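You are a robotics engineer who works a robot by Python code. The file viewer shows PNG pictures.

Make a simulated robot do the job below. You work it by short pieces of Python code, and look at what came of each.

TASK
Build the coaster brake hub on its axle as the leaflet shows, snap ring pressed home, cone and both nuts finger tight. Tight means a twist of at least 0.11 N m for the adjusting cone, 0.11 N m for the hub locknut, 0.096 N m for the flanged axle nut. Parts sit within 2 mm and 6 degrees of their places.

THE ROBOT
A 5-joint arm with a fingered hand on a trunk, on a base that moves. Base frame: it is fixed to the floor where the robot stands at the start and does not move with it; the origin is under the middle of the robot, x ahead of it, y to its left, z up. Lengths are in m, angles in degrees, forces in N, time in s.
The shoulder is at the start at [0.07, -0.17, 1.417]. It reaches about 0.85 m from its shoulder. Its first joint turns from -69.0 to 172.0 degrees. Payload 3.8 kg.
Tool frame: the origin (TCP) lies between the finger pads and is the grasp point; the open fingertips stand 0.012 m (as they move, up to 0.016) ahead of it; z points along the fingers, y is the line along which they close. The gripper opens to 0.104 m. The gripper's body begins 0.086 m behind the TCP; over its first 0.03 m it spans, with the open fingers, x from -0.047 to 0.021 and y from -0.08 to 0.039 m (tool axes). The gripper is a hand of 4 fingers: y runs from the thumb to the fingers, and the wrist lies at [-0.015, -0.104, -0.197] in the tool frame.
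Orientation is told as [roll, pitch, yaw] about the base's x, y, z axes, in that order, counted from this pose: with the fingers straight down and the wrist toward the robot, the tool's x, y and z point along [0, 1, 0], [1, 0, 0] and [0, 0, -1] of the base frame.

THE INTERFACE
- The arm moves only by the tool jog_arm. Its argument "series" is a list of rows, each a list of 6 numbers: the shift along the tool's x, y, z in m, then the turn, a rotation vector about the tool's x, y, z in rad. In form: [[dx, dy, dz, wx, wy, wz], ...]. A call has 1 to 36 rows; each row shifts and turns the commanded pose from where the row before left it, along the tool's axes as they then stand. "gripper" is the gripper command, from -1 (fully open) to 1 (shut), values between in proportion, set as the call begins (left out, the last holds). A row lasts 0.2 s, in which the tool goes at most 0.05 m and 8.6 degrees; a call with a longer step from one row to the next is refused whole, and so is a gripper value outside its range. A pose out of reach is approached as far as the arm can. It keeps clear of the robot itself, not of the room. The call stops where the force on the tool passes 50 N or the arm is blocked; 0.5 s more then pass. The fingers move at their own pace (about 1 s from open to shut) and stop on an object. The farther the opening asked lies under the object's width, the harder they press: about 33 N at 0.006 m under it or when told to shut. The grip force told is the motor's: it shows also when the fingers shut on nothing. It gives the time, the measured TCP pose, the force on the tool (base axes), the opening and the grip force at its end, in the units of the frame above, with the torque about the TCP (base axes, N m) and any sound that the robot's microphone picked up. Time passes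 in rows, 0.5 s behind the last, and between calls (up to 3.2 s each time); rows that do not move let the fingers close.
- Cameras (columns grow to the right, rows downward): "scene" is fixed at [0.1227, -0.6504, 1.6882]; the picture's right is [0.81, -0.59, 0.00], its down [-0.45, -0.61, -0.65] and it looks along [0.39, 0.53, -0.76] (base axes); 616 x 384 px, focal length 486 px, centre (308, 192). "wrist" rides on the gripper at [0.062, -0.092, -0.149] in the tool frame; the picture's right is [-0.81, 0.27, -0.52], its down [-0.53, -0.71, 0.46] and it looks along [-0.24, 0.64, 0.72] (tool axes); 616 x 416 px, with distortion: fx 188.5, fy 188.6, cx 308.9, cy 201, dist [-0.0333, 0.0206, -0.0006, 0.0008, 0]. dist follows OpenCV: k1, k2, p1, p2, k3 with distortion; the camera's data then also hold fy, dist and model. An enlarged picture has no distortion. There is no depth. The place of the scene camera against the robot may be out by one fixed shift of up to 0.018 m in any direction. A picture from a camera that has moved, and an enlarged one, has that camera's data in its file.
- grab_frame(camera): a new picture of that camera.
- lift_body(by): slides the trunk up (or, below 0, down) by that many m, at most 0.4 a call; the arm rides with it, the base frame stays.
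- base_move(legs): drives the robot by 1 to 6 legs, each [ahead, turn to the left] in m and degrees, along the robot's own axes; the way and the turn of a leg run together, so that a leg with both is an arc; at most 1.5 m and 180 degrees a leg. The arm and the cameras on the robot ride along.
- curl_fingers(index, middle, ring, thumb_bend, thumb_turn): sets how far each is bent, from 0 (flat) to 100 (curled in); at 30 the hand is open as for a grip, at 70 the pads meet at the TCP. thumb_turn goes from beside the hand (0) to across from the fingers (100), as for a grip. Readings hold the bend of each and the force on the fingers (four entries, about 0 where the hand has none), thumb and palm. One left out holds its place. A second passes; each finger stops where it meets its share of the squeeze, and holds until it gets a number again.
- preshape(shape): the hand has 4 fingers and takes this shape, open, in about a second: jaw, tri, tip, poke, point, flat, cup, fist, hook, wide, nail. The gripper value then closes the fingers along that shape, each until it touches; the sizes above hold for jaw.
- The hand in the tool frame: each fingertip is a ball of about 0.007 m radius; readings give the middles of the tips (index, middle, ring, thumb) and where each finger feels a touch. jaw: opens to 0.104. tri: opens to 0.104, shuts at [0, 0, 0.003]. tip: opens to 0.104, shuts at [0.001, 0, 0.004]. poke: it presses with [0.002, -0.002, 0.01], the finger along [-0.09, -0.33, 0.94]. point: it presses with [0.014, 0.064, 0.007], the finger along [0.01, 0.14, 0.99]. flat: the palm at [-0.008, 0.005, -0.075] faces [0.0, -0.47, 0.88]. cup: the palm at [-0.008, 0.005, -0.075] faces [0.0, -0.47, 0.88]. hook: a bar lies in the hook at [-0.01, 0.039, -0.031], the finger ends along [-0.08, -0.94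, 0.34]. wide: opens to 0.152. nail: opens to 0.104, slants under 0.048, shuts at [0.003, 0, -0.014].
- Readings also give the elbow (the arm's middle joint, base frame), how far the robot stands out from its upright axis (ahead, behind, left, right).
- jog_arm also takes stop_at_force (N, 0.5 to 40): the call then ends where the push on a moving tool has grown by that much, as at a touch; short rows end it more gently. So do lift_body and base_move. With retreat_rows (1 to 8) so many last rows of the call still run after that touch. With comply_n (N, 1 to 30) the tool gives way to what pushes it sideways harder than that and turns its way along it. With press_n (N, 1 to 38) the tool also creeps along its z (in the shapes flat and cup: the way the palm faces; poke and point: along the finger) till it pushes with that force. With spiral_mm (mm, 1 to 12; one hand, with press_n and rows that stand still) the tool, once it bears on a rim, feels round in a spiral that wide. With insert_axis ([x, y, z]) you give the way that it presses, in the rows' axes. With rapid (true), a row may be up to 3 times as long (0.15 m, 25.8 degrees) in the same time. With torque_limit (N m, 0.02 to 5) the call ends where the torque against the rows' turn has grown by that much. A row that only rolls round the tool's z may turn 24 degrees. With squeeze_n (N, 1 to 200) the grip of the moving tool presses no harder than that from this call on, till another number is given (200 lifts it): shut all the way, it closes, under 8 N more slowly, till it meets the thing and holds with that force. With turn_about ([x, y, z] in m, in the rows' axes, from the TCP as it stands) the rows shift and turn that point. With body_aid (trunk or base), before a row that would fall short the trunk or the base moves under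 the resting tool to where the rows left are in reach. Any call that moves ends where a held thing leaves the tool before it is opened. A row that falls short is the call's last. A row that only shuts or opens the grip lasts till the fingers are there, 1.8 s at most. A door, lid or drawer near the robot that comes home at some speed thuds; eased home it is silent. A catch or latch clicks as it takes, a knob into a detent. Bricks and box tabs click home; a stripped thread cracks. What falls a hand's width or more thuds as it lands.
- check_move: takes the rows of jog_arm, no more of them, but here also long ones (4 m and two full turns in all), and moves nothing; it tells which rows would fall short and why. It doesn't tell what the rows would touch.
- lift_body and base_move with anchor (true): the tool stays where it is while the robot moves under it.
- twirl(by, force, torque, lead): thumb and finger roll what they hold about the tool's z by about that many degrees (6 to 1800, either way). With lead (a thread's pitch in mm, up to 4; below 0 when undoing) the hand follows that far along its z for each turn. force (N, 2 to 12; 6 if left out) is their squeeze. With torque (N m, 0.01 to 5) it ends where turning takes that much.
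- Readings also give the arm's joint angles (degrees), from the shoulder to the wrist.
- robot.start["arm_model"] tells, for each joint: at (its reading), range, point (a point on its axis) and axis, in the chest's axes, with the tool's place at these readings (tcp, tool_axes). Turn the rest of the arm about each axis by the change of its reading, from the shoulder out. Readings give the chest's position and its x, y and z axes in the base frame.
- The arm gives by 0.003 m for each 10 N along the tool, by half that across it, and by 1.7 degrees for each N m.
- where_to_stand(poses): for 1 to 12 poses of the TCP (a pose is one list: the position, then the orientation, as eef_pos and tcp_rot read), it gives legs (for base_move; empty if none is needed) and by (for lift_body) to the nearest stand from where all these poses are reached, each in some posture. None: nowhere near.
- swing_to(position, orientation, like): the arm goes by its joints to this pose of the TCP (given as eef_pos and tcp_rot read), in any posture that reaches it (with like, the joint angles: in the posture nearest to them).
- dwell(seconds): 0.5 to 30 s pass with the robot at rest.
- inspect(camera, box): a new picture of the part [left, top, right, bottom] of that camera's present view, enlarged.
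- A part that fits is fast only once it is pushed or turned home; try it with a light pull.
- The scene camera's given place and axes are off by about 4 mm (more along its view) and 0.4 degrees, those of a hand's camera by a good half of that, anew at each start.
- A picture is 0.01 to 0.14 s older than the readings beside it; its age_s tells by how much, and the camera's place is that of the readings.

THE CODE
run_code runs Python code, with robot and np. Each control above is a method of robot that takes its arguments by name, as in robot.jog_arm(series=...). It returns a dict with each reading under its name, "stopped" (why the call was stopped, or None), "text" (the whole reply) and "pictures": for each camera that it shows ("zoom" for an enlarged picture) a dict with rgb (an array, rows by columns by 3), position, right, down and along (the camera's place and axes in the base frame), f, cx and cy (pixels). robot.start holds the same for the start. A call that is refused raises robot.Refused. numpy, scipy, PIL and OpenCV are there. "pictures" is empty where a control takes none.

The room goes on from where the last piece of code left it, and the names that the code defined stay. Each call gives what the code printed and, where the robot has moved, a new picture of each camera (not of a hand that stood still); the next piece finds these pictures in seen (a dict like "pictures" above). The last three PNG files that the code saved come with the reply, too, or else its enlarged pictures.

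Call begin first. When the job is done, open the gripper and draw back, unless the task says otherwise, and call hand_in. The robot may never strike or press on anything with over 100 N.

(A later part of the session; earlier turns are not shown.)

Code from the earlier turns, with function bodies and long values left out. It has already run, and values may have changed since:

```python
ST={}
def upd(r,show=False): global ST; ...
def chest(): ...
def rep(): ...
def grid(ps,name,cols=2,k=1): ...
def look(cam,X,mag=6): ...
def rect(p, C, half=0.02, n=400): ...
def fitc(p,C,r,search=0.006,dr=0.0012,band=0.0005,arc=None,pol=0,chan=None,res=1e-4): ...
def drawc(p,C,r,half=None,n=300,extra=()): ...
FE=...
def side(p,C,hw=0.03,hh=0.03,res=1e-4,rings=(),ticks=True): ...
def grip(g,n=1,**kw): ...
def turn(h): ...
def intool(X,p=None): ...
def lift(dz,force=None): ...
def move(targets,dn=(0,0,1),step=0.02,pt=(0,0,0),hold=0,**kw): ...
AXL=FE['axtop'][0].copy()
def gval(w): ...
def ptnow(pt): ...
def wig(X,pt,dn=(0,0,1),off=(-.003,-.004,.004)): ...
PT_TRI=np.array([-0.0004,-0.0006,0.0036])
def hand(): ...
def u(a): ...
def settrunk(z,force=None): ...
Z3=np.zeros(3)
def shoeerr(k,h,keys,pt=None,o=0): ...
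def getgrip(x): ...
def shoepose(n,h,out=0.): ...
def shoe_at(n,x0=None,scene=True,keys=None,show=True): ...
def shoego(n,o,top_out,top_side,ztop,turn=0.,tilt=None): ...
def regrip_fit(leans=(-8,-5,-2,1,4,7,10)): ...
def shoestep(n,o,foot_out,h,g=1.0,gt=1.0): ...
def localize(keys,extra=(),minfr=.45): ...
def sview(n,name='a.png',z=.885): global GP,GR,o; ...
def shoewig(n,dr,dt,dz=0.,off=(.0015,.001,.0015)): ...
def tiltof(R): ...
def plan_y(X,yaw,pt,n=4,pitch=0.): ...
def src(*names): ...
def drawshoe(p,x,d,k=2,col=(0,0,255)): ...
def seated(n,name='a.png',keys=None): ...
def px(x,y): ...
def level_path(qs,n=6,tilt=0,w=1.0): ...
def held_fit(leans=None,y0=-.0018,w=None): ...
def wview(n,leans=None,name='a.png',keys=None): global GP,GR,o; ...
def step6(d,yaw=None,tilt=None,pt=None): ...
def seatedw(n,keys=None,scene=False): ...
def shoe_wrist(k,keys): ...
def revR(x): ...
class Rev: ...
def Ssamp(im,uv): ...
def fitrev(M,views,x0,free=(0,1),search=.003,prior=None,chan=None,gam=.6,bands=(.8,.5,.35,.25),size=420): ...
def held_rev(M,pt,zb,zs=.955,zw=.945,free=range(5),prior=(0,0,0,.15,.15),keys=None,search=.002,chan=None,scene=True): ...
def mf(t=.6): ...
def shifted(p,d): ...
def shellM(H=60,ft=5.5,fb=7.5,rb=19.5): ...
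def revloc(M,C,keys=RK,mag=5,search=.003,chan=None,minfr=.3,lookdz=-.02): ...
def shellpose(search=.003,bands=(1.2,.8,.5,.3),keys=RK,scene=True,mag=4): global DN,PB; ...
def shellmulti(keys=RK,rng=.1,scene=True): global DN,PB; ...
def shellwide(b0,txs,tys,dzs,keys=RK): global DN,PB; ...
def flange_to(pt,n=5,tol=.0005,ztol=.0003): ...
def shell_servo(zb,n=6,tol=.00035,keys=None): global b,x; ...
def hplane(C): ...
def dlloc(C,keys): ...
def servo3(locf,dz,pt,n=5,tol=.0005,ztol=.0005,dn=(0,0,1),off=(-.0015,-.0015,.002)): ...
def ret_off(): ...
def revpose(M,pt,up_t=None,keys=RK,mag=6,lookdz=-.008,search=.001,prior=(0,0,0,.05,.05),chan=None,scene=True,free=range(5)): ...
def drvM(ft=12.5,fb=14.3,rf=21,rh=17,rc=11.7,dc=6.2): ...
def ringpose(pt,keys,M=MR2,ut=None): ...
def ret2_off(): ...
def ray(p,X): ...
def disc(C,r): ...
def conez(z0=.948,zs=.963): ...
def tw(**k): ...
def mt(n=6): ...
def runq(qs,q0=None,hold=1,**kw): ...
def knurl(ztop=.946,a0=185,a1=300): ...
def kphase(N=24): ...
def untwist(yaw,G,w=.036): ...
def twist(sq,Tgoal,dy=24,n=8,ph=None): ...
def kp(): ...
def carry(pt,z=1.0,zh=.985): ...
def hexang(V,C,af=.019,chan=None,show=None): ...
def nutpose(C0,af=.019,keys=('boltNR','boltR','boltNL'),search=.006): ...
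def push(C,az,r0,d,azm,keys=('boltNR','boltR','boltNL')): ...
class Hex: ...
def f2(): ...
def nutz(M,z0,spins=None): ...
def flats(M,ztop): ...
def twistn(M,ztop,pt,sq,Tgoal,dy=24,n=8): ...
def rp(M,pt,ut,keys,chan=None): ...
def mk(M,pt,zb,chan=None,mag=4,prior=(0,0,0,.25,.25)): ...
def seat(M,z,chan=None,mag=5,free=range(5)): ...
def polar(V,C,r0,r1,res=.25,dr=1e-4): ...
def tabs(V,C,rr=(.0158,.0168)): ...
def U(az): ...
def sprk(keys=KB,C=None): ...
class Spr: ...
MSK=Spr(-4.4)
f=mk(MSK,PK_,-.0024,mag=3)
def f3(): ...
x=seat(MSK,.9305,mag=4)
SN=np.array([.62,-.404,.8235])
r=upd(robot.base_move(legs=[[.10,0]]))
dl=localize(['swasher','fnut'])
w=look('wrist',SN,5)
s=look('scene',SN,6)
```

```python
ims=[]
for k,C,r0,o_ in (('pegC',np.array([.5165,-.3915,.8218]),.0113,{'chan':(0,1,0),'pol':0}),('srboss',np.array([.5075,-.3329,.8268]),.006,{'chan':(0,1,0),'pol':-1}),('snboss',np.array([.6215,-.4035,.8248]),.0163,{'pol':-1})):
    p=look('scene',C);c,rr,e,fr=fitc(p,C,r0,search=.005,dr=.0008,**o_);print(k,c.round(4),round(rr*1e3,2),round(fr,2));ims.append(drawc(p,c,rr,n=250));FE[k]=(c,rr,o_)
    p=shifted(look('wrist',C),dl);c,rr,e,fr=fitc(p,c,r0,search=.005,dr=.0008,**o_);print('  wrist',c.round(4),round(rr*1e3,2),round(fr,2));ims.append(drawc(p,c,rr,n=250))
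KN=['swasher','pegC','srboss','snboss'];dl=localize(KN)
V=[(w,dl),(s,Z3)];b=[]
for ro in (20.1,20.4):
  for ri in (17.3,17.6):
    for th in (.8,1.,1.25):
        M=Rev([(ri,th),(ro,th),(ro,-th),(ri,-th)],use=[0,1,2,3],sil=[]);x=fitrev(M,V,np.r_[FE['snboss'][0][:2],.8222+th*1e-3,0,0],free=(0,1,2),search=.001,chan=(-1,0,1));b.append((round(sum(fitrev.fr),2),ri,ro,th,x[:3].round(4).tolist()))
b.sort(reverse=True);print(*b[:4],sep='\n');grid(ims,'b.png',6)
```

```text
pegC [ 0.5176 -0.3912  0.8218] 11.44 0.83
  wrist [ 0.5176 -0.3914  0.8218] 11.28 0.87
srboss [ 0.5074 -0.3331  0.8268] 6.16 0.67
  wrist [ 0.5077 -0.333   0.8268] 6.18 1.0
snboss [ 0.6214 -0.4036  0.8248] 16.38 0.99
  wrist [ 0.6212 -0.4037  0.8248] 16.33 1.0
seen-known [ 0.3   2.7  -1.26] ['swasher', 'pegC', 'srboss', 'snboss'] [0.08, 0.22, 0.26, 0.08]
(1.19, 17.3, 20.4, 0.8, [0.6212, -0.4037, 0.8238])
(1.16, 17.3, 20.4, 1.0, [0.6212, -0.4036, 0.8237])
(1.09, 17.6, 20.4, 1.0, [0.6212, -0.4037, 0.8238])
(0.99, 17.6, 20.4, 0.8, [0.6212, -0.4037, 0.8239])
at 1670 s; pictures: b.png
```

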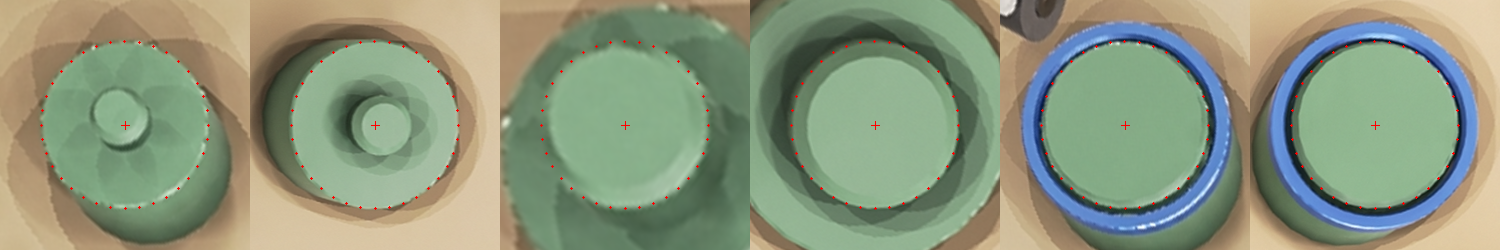

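```python
MSN=Rev([(17.4,1),(20.4,1),(20.4,-1),(17.4,-1)],use=[0,1,2,3],sil=[]);SN=np.array([.6212,-.4037,.8235]);BL=(-1,0,1)
PT3=np.array([-.0003,-.0008,.0036])
wig(SN+dl+[0,0,.02],PT3)
e=servo3(dlloc(SN,KN),.018,PT3,n=3,tol=.0006,ztol=.001)
r=lift(-.018+e[2],3);print(r['stopped'])
e=servo3(dlloc(SN,KN),0,PT3,n=5,tol=.0006,ztol=.0003,off=(-.0015,-.001,.002));hand()
KN2=['swasher','pegC','srboss']
r=grip(1,3,squeeze_n=3);hand()
x,pt_,ut=rp(MSN,PT3+[0,-.001,0],None,KN2,BL)
for i in range(4):
    r=lift(.0025);hand();x,pt_,ut=rp(MSN,pt_,ut,KN2,BL);print(r['stopped'])
    if r['stopped'] or pt_[2]>.0058: break
grid(fitrev.vis,'a.png')
```

```text
seen-known [ 1.19  2.59 -0.42] ['swasher', 'pegC', 'snboss'] [0.1, 0.06, 0.04]
   err [ 1.19  0.28 -3.01]
seen-known [ 0.97  2.5  -0.45] ['swasher', 'pegC', 'snboss'] [0.06, 0.04, 0.03]
   err [-0.95 -0.6   0.52]
seen-known [-0.18  2.19 -1.4 ] ['swasher', 'pegC', 'snboss'] [0.1, 0.08, 0.08]
   err [-0.69 -0.01  0.53]
seen-known [ 0.62  2.84 -0.85] ['swasher', 'pegC', 'snboss'] [0.1, 0.07, 0.02]
   err [0.45 0.48 0.09]
None
seen-known [0.7  2.2  0.25] ['swasher', 'pegC', 'snboss'] [0.11, 0.15, 0.05]
   err [0.38 0.64 0.09]
seen-known [0.31 1.31 0.35] ['swasher', 'pegC', 'snboss'] [0.07, 0.11, 0.06]
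   err [ 0.43  0.99 -0.3 ]
seen-known [0.37 1.79 0.01] ['swasher', 'pegC', 'snboss'] [0.07, 0.09, 0.03]
   err [-0.26 -1.04  0.89]
seen-known [1.04 2.37 0.28] ['swasher', 'pegC', 'snboss'] [0.09, 0.1, 0.04]
   err [-0.21 -0.23 -1.05]
seen-known [0.64 1.27 0.51] ['swasher', 'pegC', 'snboss'] [0.07, 0.08, 0.05]
   err [-0.08 -0.14  0.53]
seen-known [0.69 2.43 0.07] ['swasher', 'pegC', 'snboss'] [0.14, 0.15, 0.06]
   err [ 0.33 -0.5  -0.28]
tri open 0.0529 bend [50.0, 50.0, 95.0, 49.0, 100.0] tips [[0.0094, 0.0322, 0.0033], [-0.0093, 0.034, 0.0043], [-0.0255, -0.0069, -0.0555], [0.0001, -0.0353, 0.0034]] ff [0.0, 0.0, 0.0, 0.0, 0.0, 0.1] grip 0.1 touch None
tri open 0.0354 bend [57.0, 56.0, 98.0, 55.0, 100.0] tips [[0.0089, 0.023, 0.0038], [-0.0085, 0.0249, 0.004], [-0.0244, -0.0057, -0.0602], [-0.0008, -0.0269, 0.0027]] ff [1.8, 1.9, 0.0, 0.0, 2.9, 0.0] grip 3.2 touch [[0.0064, 0.0175, 0.004], [-0.0067, 0.0198, 0.0038], None, [-0.0013, -0.0205, 0.0046]]
seen-known [1.21 2.35 0.85] ['swasher', 'pegC'] [0.07, 0.07]
   fit [0.38, 0.3] at [ 0.6202 -0.4033  0.8235] tilt [-0.6  0.7] in tool [-0.6 -1.8  3.6] up [0.9 0.5]
tri open 0.0355 bend [57.0, 57.0, 99.0, 55.0, 100.0] tips [[0.0089, 0.023, 0.0038], [-0.0085, 0.0249, 0.004], [-0.0247, -0.0061, -0.0618], [-0.0008, -0.0269, 0.0027]] ff [1.8, 1.8, 0.1, 0.0, 2.6, 0.0] grip 3.2 touch [[0.0055, 0.0178, 0.0043], [-0.0069, 0.0196, 0.0033], None, [-0.0011, -0.0209, 0.0054]]
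seen-known [0.66 2.57 0.58] ['swasher', 'pegC'] [0.05, 0.05]
   fit [0.41, 0.29] at [ 0.6201 -0.4036  0.8252] tilt [-1.2 -0.3] in tool [-0.8 -2.1  3.8] up [ 1.1 -0.6]
None
tri open 0.0209 bend [62.0, 61.0, 95.0, 61.0, 100.0] tips [[0.0091, 0.0161, 0.0053], [-0.0087, 0.0177, 0.0043], [-0.0253, -0.0077, -0.0547], [0.0005, -0.0202, 0.0026]] ff [1.9, 1.1, 0.1, 0.0, 1.1, 0.0] grip 1.5 touch [[0.0066, 0.0147, 0.0097], [-0.0071, 0.0143, 0.009], None, [-0.0013, -0.0163, 0.0091]]
seen-known [0.71 1.84 1.44] ['swasher', 'pegC'] [0.12, 0.11]
   fit [0.06, 0.08] at [ 0.6196 -0.4032  0.8263] tilt [ 0.7 -6. ] in tool [-0.2 -3.4  5.9] up [-2.7 -5.2]
the held thing left the tool; the commanded pose is now the measured one
at 1682 s; pictures: scene, wrist, a.png
```

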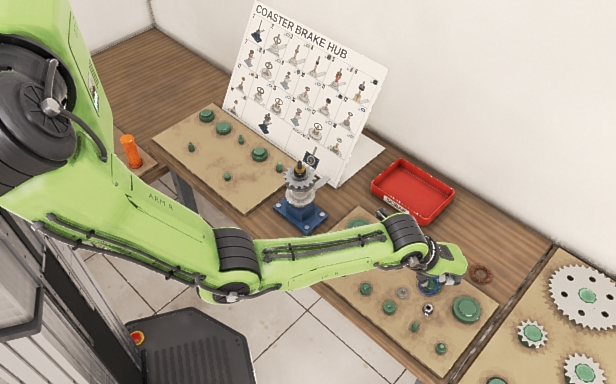

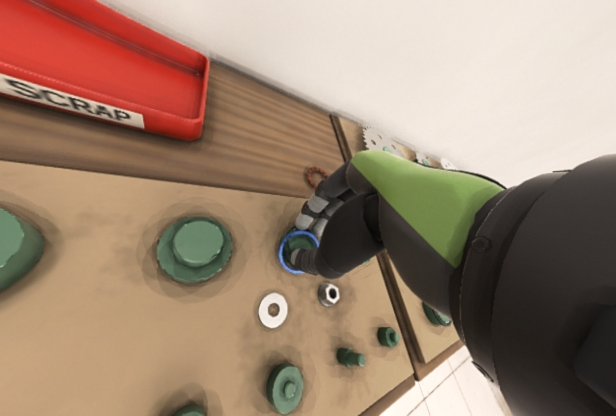

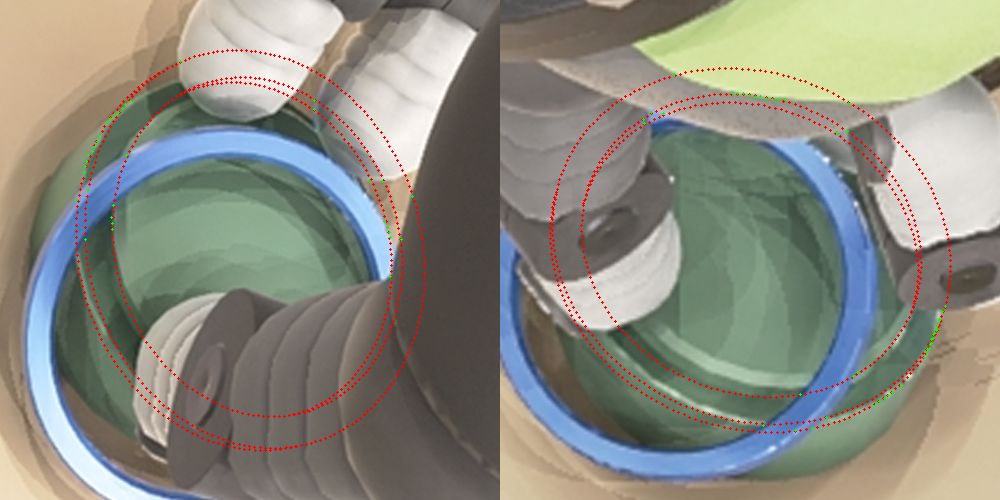

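```python
hand();print(mf())
dl=localize(['swasher','pegC','fnut']);C=SN+[-.008,.003,0]
V=[(look('wrist',C,4),dl),(look('scene',C),Z3)];best=[]
for cx in (-.011,-.008,-.005):
  for ty in (-.05,-.2):
      x=fitrev(MSN,V,np.r_[SN[0]+cx,SN[1]-cx*.38,.8245,-ty*-.38,ty],free=range(5),search=.003,chan=BL,bands=(1.5,1.2,.8,.5,.3));best.append((sum(fitrev.fr),x,fitrev.vis,fitrev.fr))
best.sort(key=lambda b:-b[0])
for b in best[:3]: print(b[3],((b[1][:3]-SN)*1e3).round(1),np.degrees(b[1][3:]).round(1))
x=best[0][1];print(intool(x[:3]+dl),intool(SN+dl));grid([V[0][0],V[1][0]]+best[0][2],'a.png')
```

```text
tri open 0.0209 bend [62.0, 61.0, 95.0, 61.0, 100.0] tips [[0.0091, 0.0161, 0.0053], [-0.0087, 0.0177, 0.0043], [-0.0253, -0.0077, -0.0547], [0.0005, -0.0202, 0.0026]] ff [1.9, 1.1, 0.1, 0.0, 1.1, 0.0] grip 1.5 touch [[0.0066, 0.0147, 0.0097], [-0.0071, 0.0143, 0.009], None, [-0.0013, -0.0163, 0.0091]]
[ 1.98 -0.37  2.55]
seen-known [0.64 1.34 0.75] ['swasher', 'pegC', 'fnut'] [0.03, 0.1, 0.09]
[0.51, 0.52] [-8.5  2.6 -1.5] [ -8.6 -29.5]
[0.5, 0.51] [-8.5  2.6 -1.5] [ -8.6 -29.6]
[0.21, 0.19] [-10.3   2.7   3.9] [-0.2 -4.2]
[-0.0011 -0.0106  0.0115] [-0.0005 -0.0017  0.01  ]
at 1682 s; pictures: scene, wrist, a.png
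```

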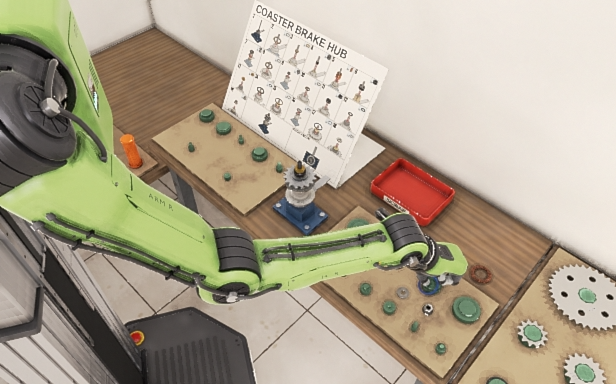

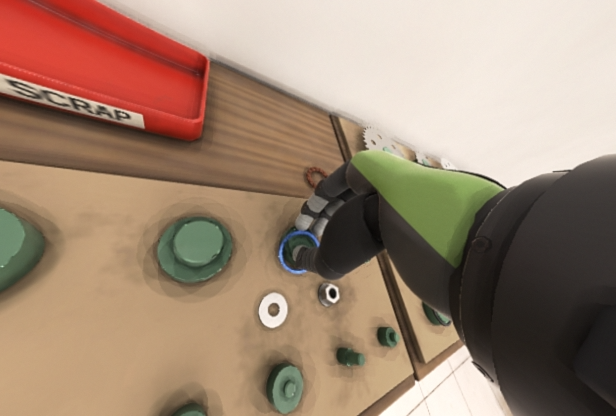

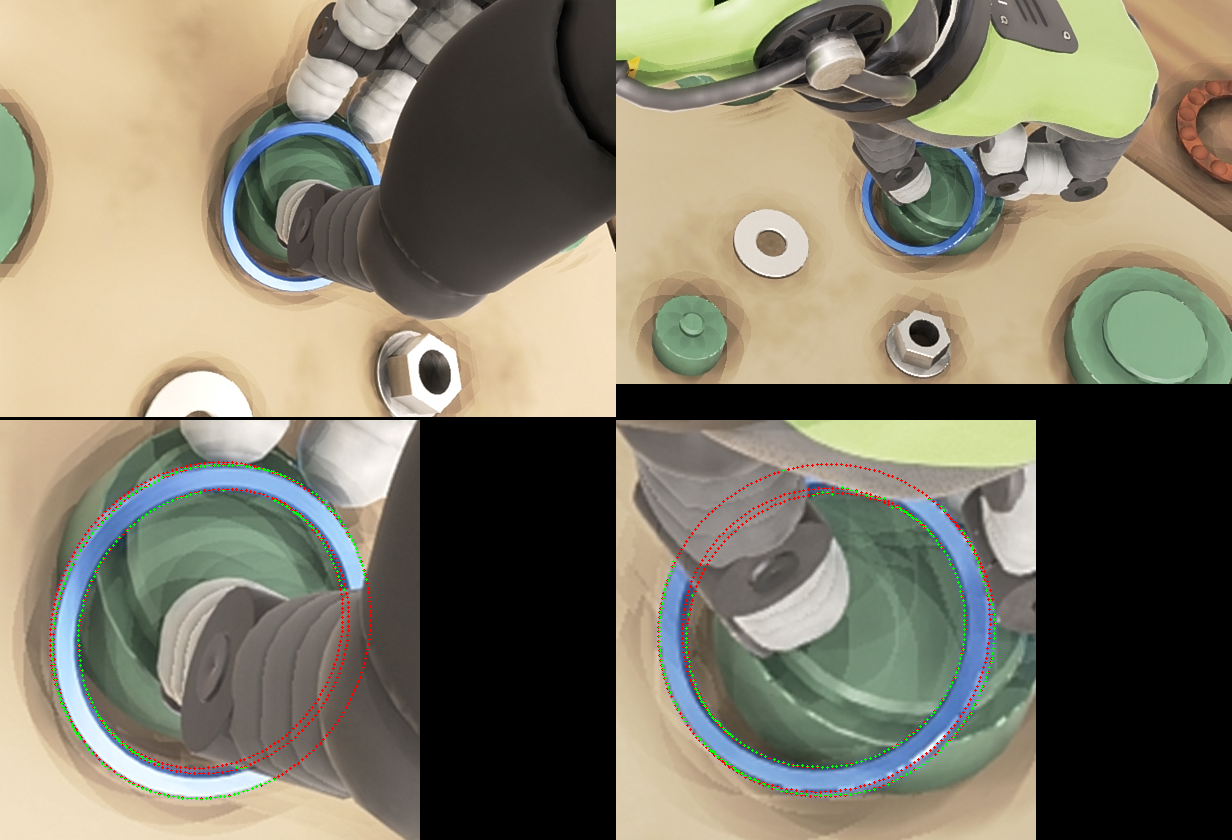

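```python
def snpose(x0):
    dl=localize(['swasher','pegC','fnut']);V=[(look('wrist',x0[:3],4),dl),(look('scene',x0[:3]),Z3)];best=[]
    for d in (0,.002,.004):
      for k in (1,.6,.2):
        y=np.array(x0,float);y[:3]+=d*U(-17);y[3:]*=k;y[2]+=.002*(1-k)
        x=fitrev(MSN,V,y,free=range(5),search=.002,chan=BL,bands=(1.5,1.2,.8,.5,.3));best.append((sum(fitrev.fr),x,fitrev.vis,fitrev.fr))
    b=max(best,key=lambda b:b[0]);print('   ring',b[3],((b[1][:3]-SN)*1e3).round(1),np.degrees(b[1][3:]).round(1),'thumb at',((ptnow(np.array(ST['fingertips'][3]))-dl-SN)*1e3).round(1));snpose.vis=b[2];snpose.dl=dl;return b[1]
grip(gval(.03),2);hand();TH=np.array(ST['fingertips'][3]);x=snpose(x);dl=snpose.dl
Z=.8338;ims=[]
move([np.r_[(ptnow(TH))[:2],Z+dl[2]+.001],np.r_[(SN+dl-.004*U(-17))[:2],Z+dl[2]]],pt=TH,step=.004,hold=1);hand();x=snpose(x);ims+=snpose.vis
for d in (.003,.007):
    move([np.r_[(SN+snpose.dl+d*U(-17))[:2],Z+snpose.dl[2]]],pt=TH,step=.002,hold=1);hand();x=snpose(x);ims+=snpose.vis
grid(ims,'a.png')
```

```text
tri open 0.0308 bend [58.0, 58.0, 95.0, 58.0, 100.0] tips [[0.0093, 0.022, 0.0037], [-0.0092, 0.0217, 0.0048], [-0.0249, -0.0077, -0.055], [0.0, -0.0229, 0.0031]] ff [0.0, 0.1, 0.0, 0.0, 0.0, 0.1] grip 0.1 touch None
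seen-known [0.28 1.49 0.14] ['swasher', 'pegC', 'fnut'] [0.03, 0.13, 0.12]
   ring [0.5, 0.43] [-8.4  2.6 -1.6] [ -8.8 -30.2] thumb at [-20.7   8.2   5.3]
tri open 0.0307 bend [58.0, 58.0, 95.0, 58.0, 100.0] tips [[0.0093, 0.022, 0.0037], [-0.0092, 0.0217, 0.0048], [-0.0249, -0.0077, -0.055], [0.0, -0.0229, 0.0031]] ff [0.1, 0.0, 0.0, 0.0, 0.3, 0.0] grip 0.2 touch None
seen-known [ 0.55  1.13 -0.01] ['swasher', 'fnut'] [0.02, 0.02]
   ring [0.5, 0.54] [-8.5  2.6 -1.5] [ -8.3 -28.9] thumb at [-3.4  2.  10.5]
tri open 0.0307 bend [58.0, 58.0, 95.0, 58.0, 100.0] tips [[0.0093, 0.022, 0.0037], [-0.0092, 0.0217, 0.0048], [-0.0249, -0.0077, -0.055], [0.0, -0.0229, 0.0031]] ff [0.0, 0.0, 0.0, 0.0, 0.1, 0.0] grip 0.0 touch None
seen-known [1.09 1.9  0.11] ['swasher', 'fnut'] [0.04, 0.05]
   ring [0.51, 0.52] [-7.3  2.3 -0.8] [ -7.  -24.2] thumb at [ 1.9 -1.  10.9]
tri open 0.0308 bend [58.0, 58.0, 95.0, 58.0, 100.0] tips [[0.0093, 0.022, 0.0037], [-0.0092, 0.0217, 0.0048], [-0.0249, -0.0077, -0.055], [0.0, -0.0229, 0.0031]] ff [0.0, 0.0, 0.1, 0.0, 0.3, 0.0] grip 0.0 touch None
seen-known [ 0.51  1.53 -0.19] ['swasher', 'fnut'] [0.03, 0.02]
   ring [0.47, 0.51] [-4.7  1.3  0.5] [ -3.9 -14.8] thumb at [ 7.2 -2.4 10.5]
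at 1687 s; pictures: scene, wrist, a.png
```

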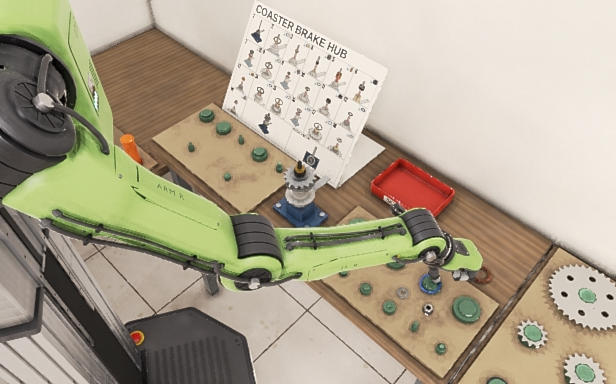

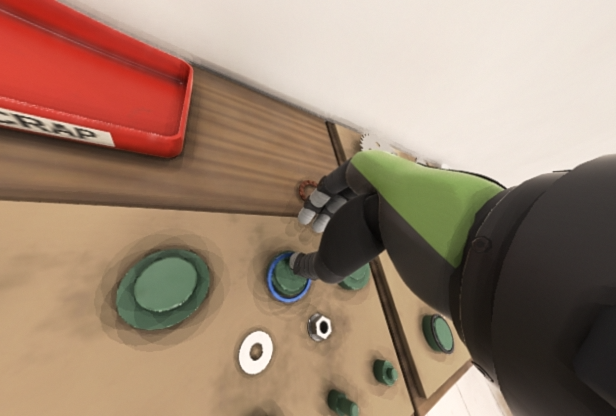

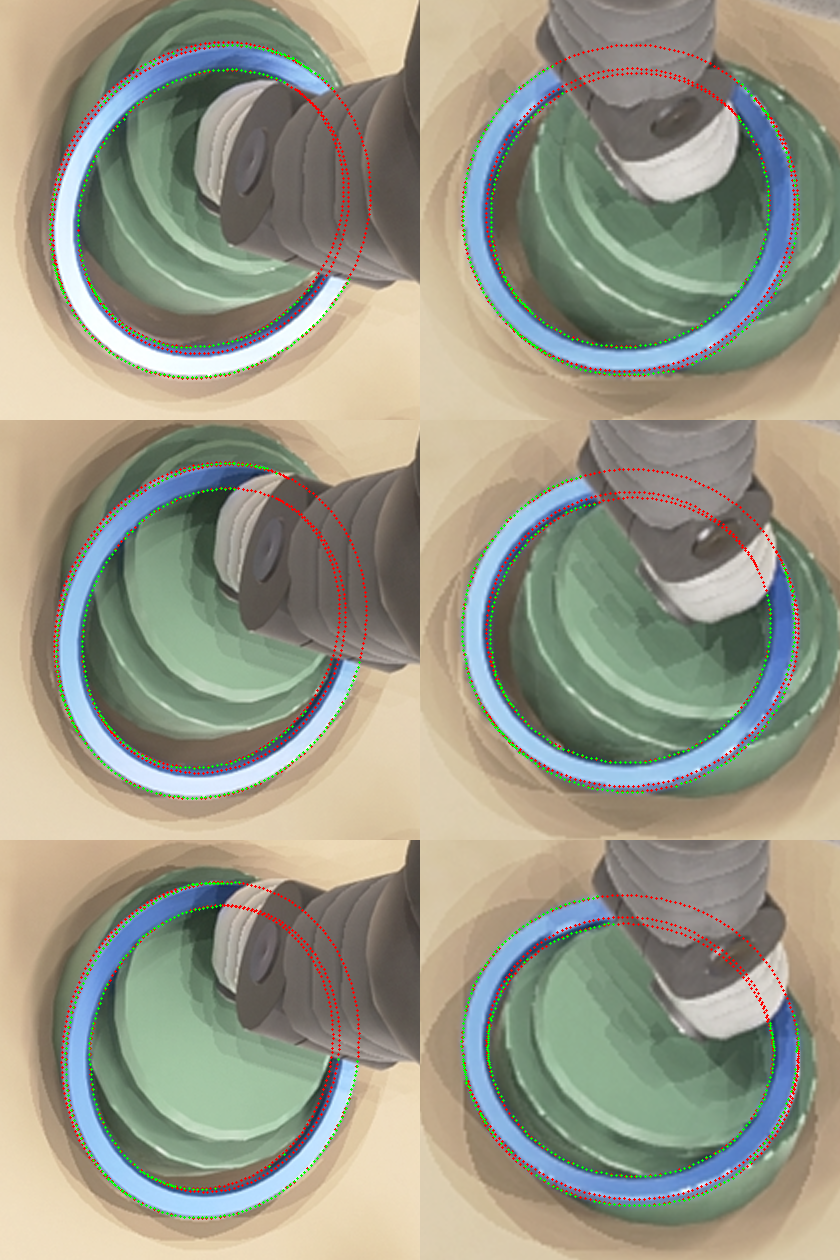

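```python
ims=[]
for d in (.010,.0128,.0155):
    move([np.r_[(SN+snpose.dl+d*U(-16))[:2],Z-.0003+snpose.dl[2]]],pt=TH,step=.002,hold=1);hand();x=snpose(x);ims+=snpose.vis
    if np.hypot(*x[3:])<.04: break
grid(ims,'a.png')
```

```text
tri open 0.0309 bend [58.0, 58.0, 95.0, 58.0, 100.0] tips [[0.0093, 0.022, 0.0037], [-0.0092, 0.0217, 0.0048], [-0.0249, -0.0077, -0.055], [-0.0002, -0.0243, 0.0025]] ff [0.1, 0.0, 0.1, 0.0, 2.3, 0.0] grip 0.0 touch [None, None, None, [0.0025, -0.0273, 0.0118]]
seen-known [ 0.3   1.01 -0.47] ['swasher', 'fnut'] [0.02, 0.02]
   ring [0.47, 0.51] [-3.9  1.1  0.8] [ -3.2 -12.5] thumb at [ 8.1 -2.6 10.9]
tri open 0.0307 bend [58.0, 58.0, 95.0, 58.0, 100.0] tips [[0.0093, 0.022, 0.0037], [-0.0092, 0.0217, 0.0048], [-0.0249, -0.0077, -0.055], [-0.0002, -0.0243, 0.0025]] ff [0.0, 0.0, 0.1, 0.1, 2.2, 0.1] grip 0.0 touch [None, None, None, [0.0023, -0.0272, 0.0127]]
seen-known [-0.07  1.36 -0.62] ['swasher', 'fnut'] [0.03, 0.03]
   ring [0.53, 0.56] [-2.1  1.2  1.2] [-3.7 -7.2] thumb at [11.6 -2.8 10.9]
tri open 0.0299 bend [58.0, 58.0, 95.0, 59.0, 100.0] tips [[0.0093, 0.022, 0.0037], [-0.0092, 0.0217, 0.0048], [-0.0249, -0.0077, -0.055], [-0.0002, -0.0243, 0.0025]] ff [0.1, 0.0, 0.0, 0.0, 4.7, 0.1] grip 0.1 touch [None, None, None, [0.0046, -0.0276, 0.0123]]
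seen-known [ 0.91  0.28 -0.2 ] ['swasher', 'fnut'] [0.02, 0.03]
   ring [0.53, 0.57] [-1.6  1.2  1.4] [-3.6 -5.5] thumb at [12.8 -3.2 11.2]
at 1689 s; pictures: scene, wrist, a.png
```

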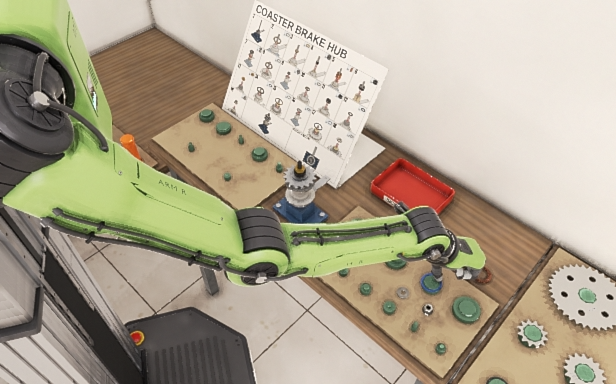

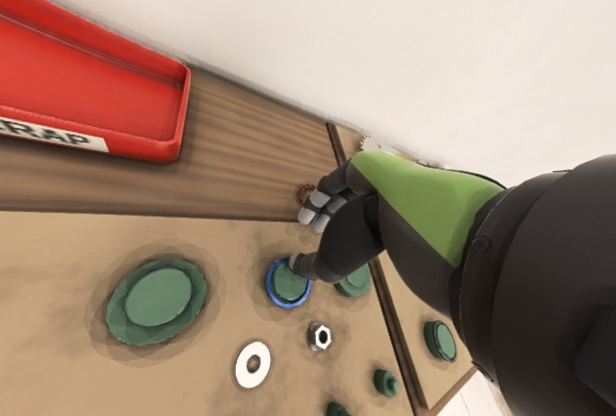

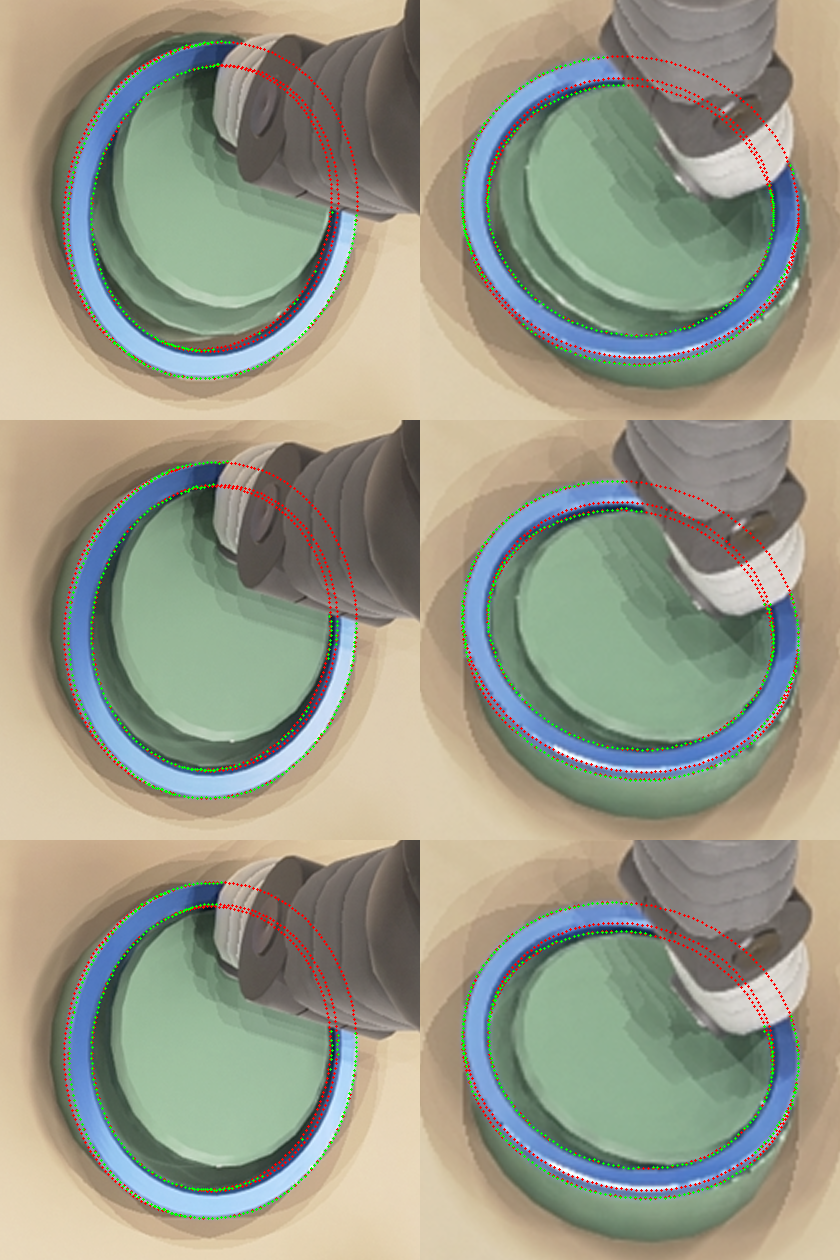

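```python
r=lift(.012);grip(gval(.054),2);x=snpose(x)
PT3=np.array([-.0003,-.0008,.0026]);KN2=['swasher','pegC','fnut']
G=SN+[0,.0005,0];wig(G+snpose.dl+[0,0,.02],PT3)
e=servo3(dlloc(G,KN2[:2]),.018,PT3,n=3,tol=.0006,ztol=.001)
r=lift(-.018+e[2],3);print(r['stopped']);x=snpose(x)
for w_ in (.046,.0425,.039):
    grip(gval(w_),2,squeeze_n=2);hand();x=snpose(x)
    if np.hypot(*x[3:])<.03: break
grid(snpose.vis,'a.png')
```

```text
seen-known [-0.04  0.42 -1.6 ] ['swasher', 'fnut'] [0.05, 0.06]
   ring [0.55, 0.55] [-1.5  1.2  1.4] [-3.5 -4.5] thumb at [ 3.5  0.5 20.3]
seen-known [-0.3   0.01 -1.07] ['swasher', 'pegC'] [0.08, 0.08]
   err [-0.24  0.75 -1.1 ]
seen-known [ 0.13  0.18 -0.79] ['swasher', 'pegC'] [0.06, 0.06]
   err [ 1.12  0.25 -0.38]
seen-known [ 0.74  0.28 -0.5 ] ['swasher', 'pegC'] [0.04, 0.04]
   err [ 0.13 -0.01  0.56]
None
seen-known [ 0.39  1.42 -1.05] ['swasher', 'pegC', 'fnut'] [0.03, 0.16, 0.14]
   ring [0.52, 0.35] [-1.4  1.1  1.1] [-4.3 -4.3] thumb at [-31.8  13.7   0.3]
tri open 0.0458 bend [52.0, 52.0, 95.0, 53.0, 100.0] tips [[0.0084, 0.0298, 0.0038], [-0.0095, 0.0311, 0.0043], [-0.0246, -0.0071, -0.056], [0.0004, -0.03, 0.0024]] ff [0.0, 0.0, 0.0, 0.0, 0.0, 0.1] grip 0.0 touch None
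seen-known [ 0.28  1.52 -1.14] ['swasher', 'pegC', 'fnut'] [0.02, 0.17, 0.15]
   ring [0.47, 0.32] [-1.3  1.2  1.1] [-4.1 -4.4] thumb at [-27.1  11.6   1.3]
tri open 0.0426 bend [53.0, 53.0, 95.0, 54.0, 100.0] tips [[0.0093, 0.0297, 0.0043], [-0.0095, 0.0289, 0.0044], [-0.0254, -0.0075, -0.055], [0.0001, -0.0294, 0.0036]] ff [0.0, 0.0, 0.1, 0.0, 0.1, 0.1] grip 0.0 touch None
seen-known [ 0.33  1.57 -1.04] ['swasher', 'pegC', 'fnut'] [0.06, 0.19, 0.13]
   ring [0.48, 0.28] [-0.8  1.3  1. ] [-4.7 -2.7] thumb at [-26.6  11.1  -0.1]
tri open 0.0395 bend [55.0, 54.0, 96.0, 55.0, 100.0] tips [[0.0089, 0.0262, 0.0043], [-0.0093, 0.0277, 0.0044], [-0.0246, -0.0069, -0.0563], [0.0005, -0.0267, 0.0026]] ff [0.1, 0.2, 0.0, 0.0, 0.2, 0.1] grip 0.2 touch None
seen-known [ 0.29  1.47 -1.06] ['swasher', 'pegC', 'fnut'] [0.03, 0.17, 0.15]
   ring [0.35, 0.35] [-0.1  0.2 -0.2] [-0.2  0.2] thumb at [-24.   10.6   1. ]
at 1699 s; pictures: scene, wrist, a.png
```

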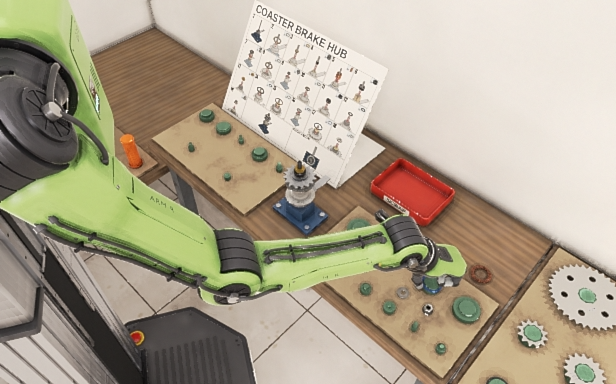

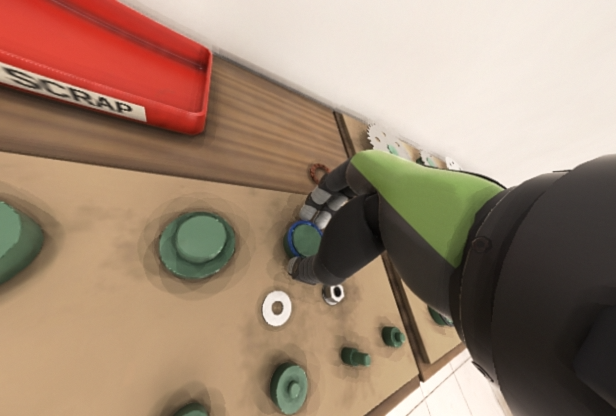

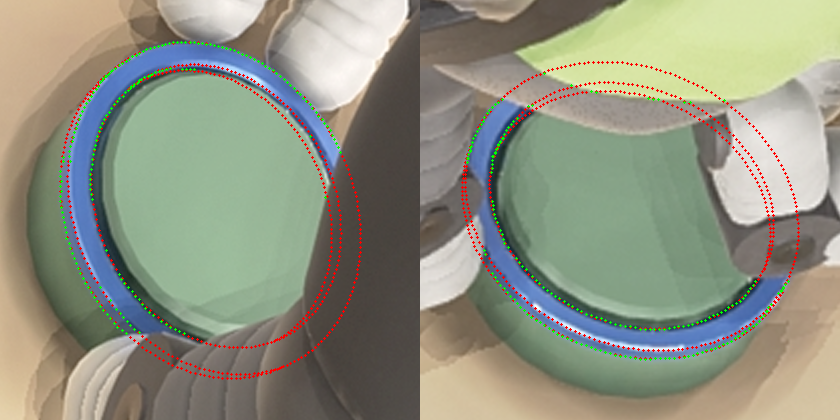

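```python
grip(gval(.049),2)
PT3=np.array([-.0004,-.0012,.0022]);SN=np.array([.6212,-.4036,.8233])
def snloc():
    dl=localize(['swasher','pegC','fnut','snboss']);V=[(look('wrist',SN,4),dl),(look('scene',SN),Z3)]
    x=fitrev(MSN,V,np.r_[SN,0,0],free=(0,1,2),search=.001,chan=BL);print('   ',fitrev.fr,((x[:3]-SN)*1e3).round(1),end='');return x[:3]+dl
e=servo3(snloc,0,PT3,n=7,tol=.0006,ztol=.0003,off=(-.001,-.001,.002));hand()
r=grip(1,3,squeeze_n=2.5);hand()
x,pt_,ut=rp(MSN,PT3+[0,-.001,0],None,KN2,BL);grid(fitrev.vis,'a.png')
```

```text
seen-known [ 0.26  1.43 -1.17] ['swasher', 'pegC', 'fnut', 'snboss'] [0.03, 0.18, 0.14, 0.06]
    [0.43, 0.4] [-0.2  0.1  0.1]   err [ 0.14 -0.73 -1.41]
seen-known [ 0.92  1.23 -0.71] ['swasher', 'pegC', 'fnut', 'snboss'] [0.08, 0.1, 0.08, 0.06]
    [0.4, 0.36] [-0.2  0.1  0.2]   err [-1.1  -0.62 -0.26]
seen-known [ 0.17  1.41 -1.47] ['swasher', 'pegC', 'fnut', 'snboss'] [0.06, 0.16, 0.12, 0.06]
    [0.43, 0.34] [-0.2  0.1  0.2]   err [ 0.35  0.16 -0.47]
seen-known [ 0.27  1.43 -1.43] ['swasher', 'pegC', 'fnut', 'snboss'] [0.06, 0.16, 0.1, 0.02]
    [0.43, 0.35] [-0.2  0.1  0.2]   err [0.57 0.01 0.03]
tri open 0.0474 bend [51.0, 51.0, 95.0, 52.0, 100.0] tips [[0.0093, 0.0323, 0.0042], [-0.0091, 0.0319, 0.0046], [-0.0243, -0.0068, -0.0555], [-0.0002, -0.0319, 0.0027]] ff [0.1, 0.0, 0.0, 0.0, 0.0, 0.0] grip 0.1 touch None
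tri open 0.0355 bend [56.0, 55.0, 98.0, 57.0, 100.0] tips [[0.0089, 0.0251, 0.0048], [-0.0098, 0.0263, 0.0045], [-0.0257, -0.0069, -0.0587], [0.0, -0.0245, 0.0035]] ff [1.1, 1.4, 0.1, 0.1, 2.4, 0.0] grip 2.5 touch [[0.0075, 0.0204, 0.004], [-0.0075, 0.0216, 0.0039], None, [0.0, -0.0193, 0.003]]
seen-known [ 0.84  1.06 -0.46] ['swasher', 'pegC', 'fnut'] [0.06, 0.13, 0.06]
   fit [0.27, 0.16] at [ 0.6214 -0.4037  0.8231] tilt [ 2.8 -2.2] in tool [-0.4 -0.3  2.7] up [-3.3 -1.3]
at 1703 s; pictures: scene, wrist, a.png
```

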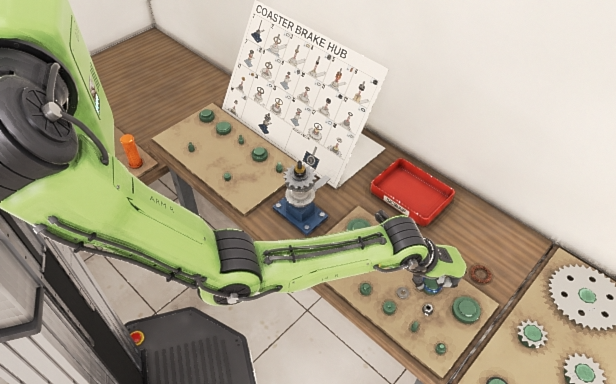

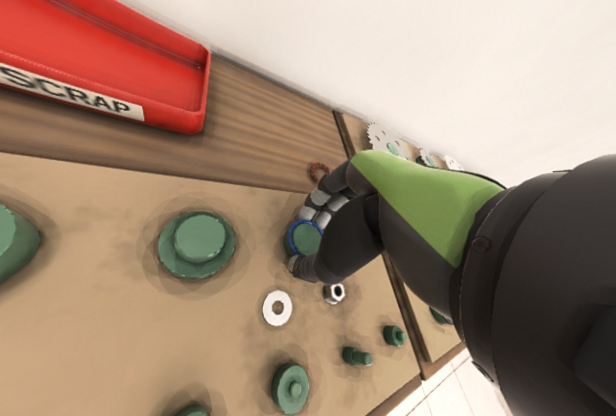

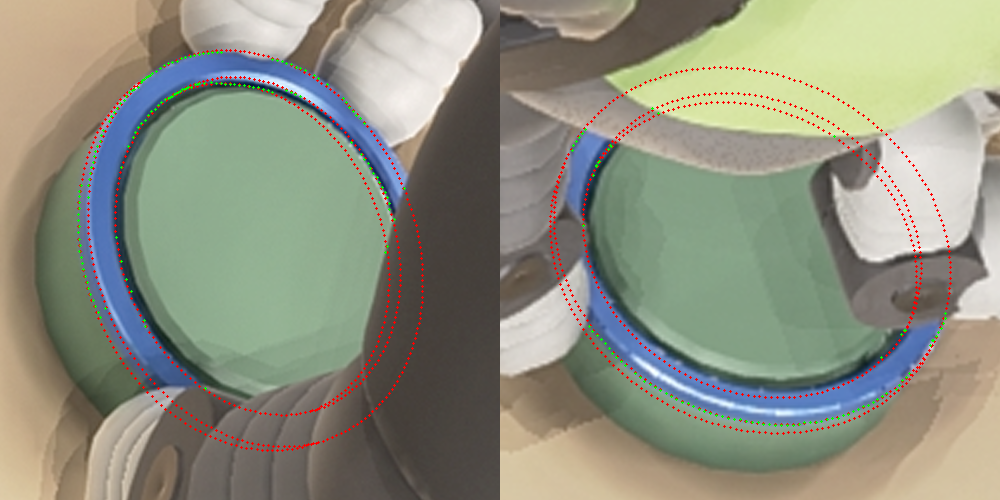

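```python
pt_=np.array([-.0005,.0002,.0022]);ut=None
for i in range(6):
    r=lift(.0017);hand();x,pt_,ut=revpose(MSN,pt_,None,keys=KN2,lookdz=0,mag=4,search=.0015,chan=BL,prior=(0,0,0,.3,.3));print(r['stopped'])
    if r['stopped'] or pt_[2]>.0045: break
grid(fitrev.vis,'a.png')
```

```text
tri open 0.035 bend [56.0, 55.0, 98.0, 57.0, 100.0] tips [[0.0083, 0.025, 0.0038], [-0.0098, 0.0263, 0.0045], [-0.0257, -0.0069, -0.0587], [-0.0002, -0.0267, 0.0035]] ff [1.2, 1.2, 0.1, 0.1, 2.4, 0.1] grip 2.4 touch [[0.0059, 0.0197, 0.0044], [-0.0075, 0.0211, 0.004], None, [0.0007, -0.0189, 0.0028]]
seen-known [ 0.25  1.37 -1.23] ['swasher', 'pegC', 'fnut'] [0.03, 0.12, 0.12]
   fit [0.41, 0.27] at [ 0.6212 -0.404   0.825 ] tilt [-1.5  2. ] in tool [-0.6 -0.5  1.9] up [2.2 1. ]
None
tri open 0.035 bend [56.0, 55.0, 98.0, 57.0, 100.0] tips [[0.0083, 0.025, 0.0038], [-0.0098, 0.0263, 0.0045], [-0.0257, -0.0069, -0.0587], [-0.0002, -0.0267, 0.0035]] ff [1.2, 1.3, 0.1, 0.0, 2.5, 0.0] grip 2.6 touch [[0.0063, 0.0196, 0.0041], [-0.0075, 0.0206, 0.0041], None, [-0.0006, -0.0195, 0.0032]]
seen-known [ 0.43  1.34 -0.89] ['swasher', 'pegC', 'fnut'] [0.07, 0.12, 0.07]
   fit [0.34, 0.29] at [ 0.6211 -0.4041  0.8269] tilt [-2.1  0.9] in tool [-0.6 -0.5  2.1] up [ 2.4 -0.1]
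None
tri open 0.035 bend [56.0, 55.0, 98.0, 57.0, 100.0] tips [[0.0083, 0.025, 0.0038], [-0.0098, 0.0263, 0.0045], [-0.0257, -0.0069, -0.0587], [-0.0002, -0.0267, 0.0035]] ff [1.2, 1.3, 0.0, 0.0, 2.6, 0.0] grip 2.9 touch [[0.0064, 0.0195, 0.0045], [-0.0079, 0.0209, 0.0039], None, [0.0002, -0.0192, 0.0019]]
seen-known [-1.22  1.3  -0.07] ['swasher', 'pegC', 'fnut'] [0.05, 0.17, 0.12]
   fit [0.37, 0.31] at [ 0.6215 -0.4043  0.8287] tilt [-2.5  0.8] in tool [-0.8 -0.4  2.3] up [ 2.7 -0.4]
None
tri open 0.035 bend [56.0, 55.0, 98.0, 57.0, 100.0] tips [[0.0083, 0.025, 0.0038], [-0.0098, 0.0263, 0.0045], [-0.0257, -0.0069, -0.0587], [-0.0002, -0.0267, 0.0035]] ff [1.2, 1.3, 0.0, 0.0, 2.5, 0.0] grip 2.4 touch [[0.0062, 0.0198, 0.0038], [-0.0075, 0.021, 0.0039], None, [-0.0002, -0.0192, 0.0028]]
seen-known [-0.65  1.81  0.12] ['swasher', 'pegC', 'fnut'] [0.07, 0.18, 0.11]
   fit [0.38, 0.31] at [ 0.6216 -0.4036  0.8296] tilt [-2.2  1. ] in tool [-0.7 -0.4  2.2] up [ 2.6 -0.1]
None
tri open 0.035 bend [56.0, 55.0, 98.0, 57.0, 100.0] tips [[0.0083, 0.025, 0.0038], [-0.0098, 0.0263, 0.0045], [-0.0257, -0.0069, -0.0587], [-0.0002, -0.0267, 0.0035]] ff [1.1, 1.3, 0.0, 0.0, 2.6, 0.1] grip 2.5 touch [[0.006, 0.0202, 0.0038], [-0.0078, 0.0206, 0.0041], None, [0.0002, -0.019, 0.0025]]
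seen-known [ 0.42  1.97 -0.43] ['swasher', 'pegC', 'fnut'] [0.04, 0.17, 0.16]
   fit [0.38, 0.29] at [ 0.6219 -0.4035  0.8314] tilt [-2.2  1.3] in tool [-0.7 -0.3  2.3] up [2.7 0.2]
None
tri open 0.035 bend [56.0, 55.0, 98.0, 57.0, 100.0] tips [[0.0083, 0.025, 0.0038], [-0.0098, 0.0263, 0.0045], [-0.0257, -0.0069, -0.0587], [-0.0002, -0.0267, 0.0035]] ff [1.3, 1.3, 0.0, 0.0, 2.4, 0.0] grip 2.8 touch [[0.0062, 0.0205, 0.0041], [-0.0081, 0.0207, 0.0044], None, [-0.0004, -0.0182, 0.0028]]
seen-known [ 0.84  1.96 -0.11] ['swasher', 'pegC', 'fnut'] [0.06, 0.15, 0.11]
   fit [0.37, 0.32] at [ 0.6219 -0.4037  0.8333] tilt [-2.1  1.3] in tool [-0.7 -0.3  2.3] up [2.6 0.2]
None
at 1706 s; pictures: scene, wrist, a.png
```

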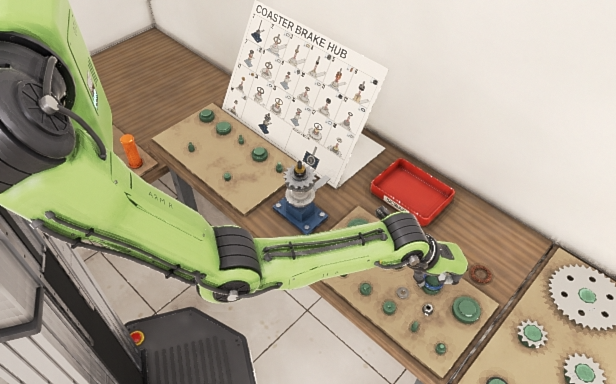

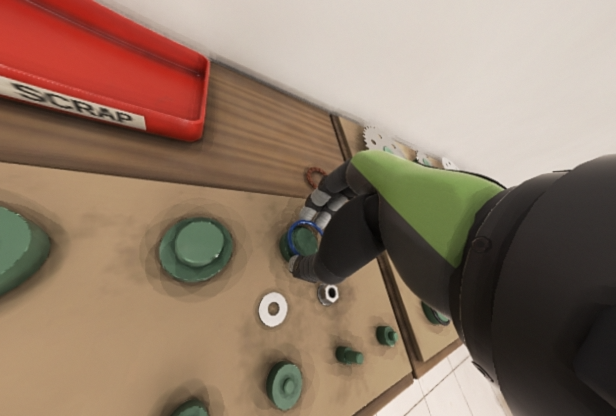

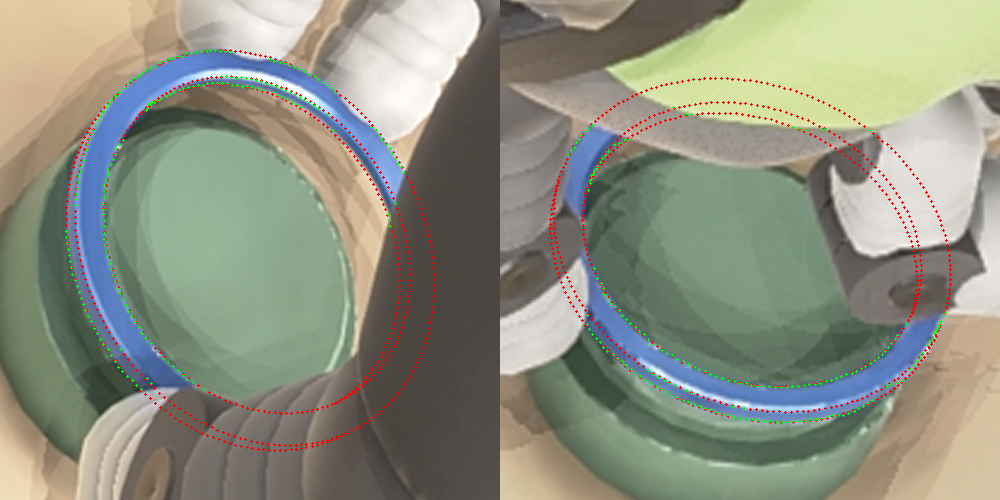

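```python
PS=np.array([-.0007,-.0004,.0023])
r=settrunk(1.45);hand();X=ptnow(PS);r=move([[X[0],X[1],1.0]],pt=PS);hand()
r=upd(robot.base_move(legs=[[-.10,0]]));print(r['stopped'],r['robot x, y, heading'])
carry(PS,1.0,.985)
f=mk(MSN,PS,-.001,chan=BL,prior=(0,0,0,.15,.15));o=f();print(o*1e3,-f.st['tl']);PS=f.st['pt'].copy();grid(f.vis,'a.png')
```

```text
tri open 0.035 bend [56.0, 55.0, 98.0, 57.0, 100.0] tips [[0.0083, 0.025, 0.0038], [-0.0098, 0.0263, 0.0045], [-0.0257, -0.0069, -0.0587], [-0.0002, -0.0267, 0.0035]] ff [1.2, 1.3, 0.1, 0.0, 2.5, 0.1] grip 2.4 touch [[0.0059, 0.0203, 0.0035], [-0.0083, 0.021, 0.0038], None, [0.0002, -0.0199, 0.0032]]
tri open 0.035 bend [56.0, 55.0, 98.0, 57.0, 100.0] tips [[0.0083, 0.025, 0.0038], [-0.0098, 0.0263, 0.0045], [-0.0257, -0.0069, -0.0587], [-0.0002, -0.0267, 0.0035]] ff [1.3, 1.3, 0.1, 0.1, 2.4, 0.0] grip 2.7 touch [[0.0063, 0.0201, 0.0042], [-0.0081, 0.021, 0.0049], None, [0.0, -0.019, 0.0034]]
None [-0.0057, -0.0022, -20.8]
chest [-0.0067 -0.0009  1.4515] heading 7.6 [-0.0099, -0.0018, 7.6]
t 1716.1 tcp [ 0.5211 -0.0894  0.9879] [0.1 0.  6.8] eef [ 0.5214 -0.0887  0.9872] q [  5.2   0.4 104.8 -73.    0.9] F [-0.5, -0.1, 0.3] open 0.035 grip 1.9 
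tri open 0.035 bend [56.0, 55.0, 98.0, 57.0, 100.0] tips [[0.0083, 0.025, 0.0038], [-0.0098, 0.0263, 0.0045], [-0.0257, -0.0069, -0.0587], [0.0001, -0.0253, 0.0026]] ff [1.2, 1.3, 0.0, 0.0, 2.5, 0.1] grip 1.9 touch [[0.0064, 0.0203, 0.0034], [-0.0075, 0.0218, 0.0038], None, [0.0, -0.0187, 0.0032]]
seen-known [ 0.97 -0.65 -0.92] ['boltNR', 'boltNL', 'boltFL'] [0.18, 0.18, 0.07]
    fit [0.31, 0.28] in tool [-0.8 -0.1  2.5] tilt [-1.3 -0.4] z 0.9863 [-1.0648  1.5728  0.    ] [-0.0258  0.0038  0.9997]
at 1716 s; pictures: scene, wrist, a.png
```

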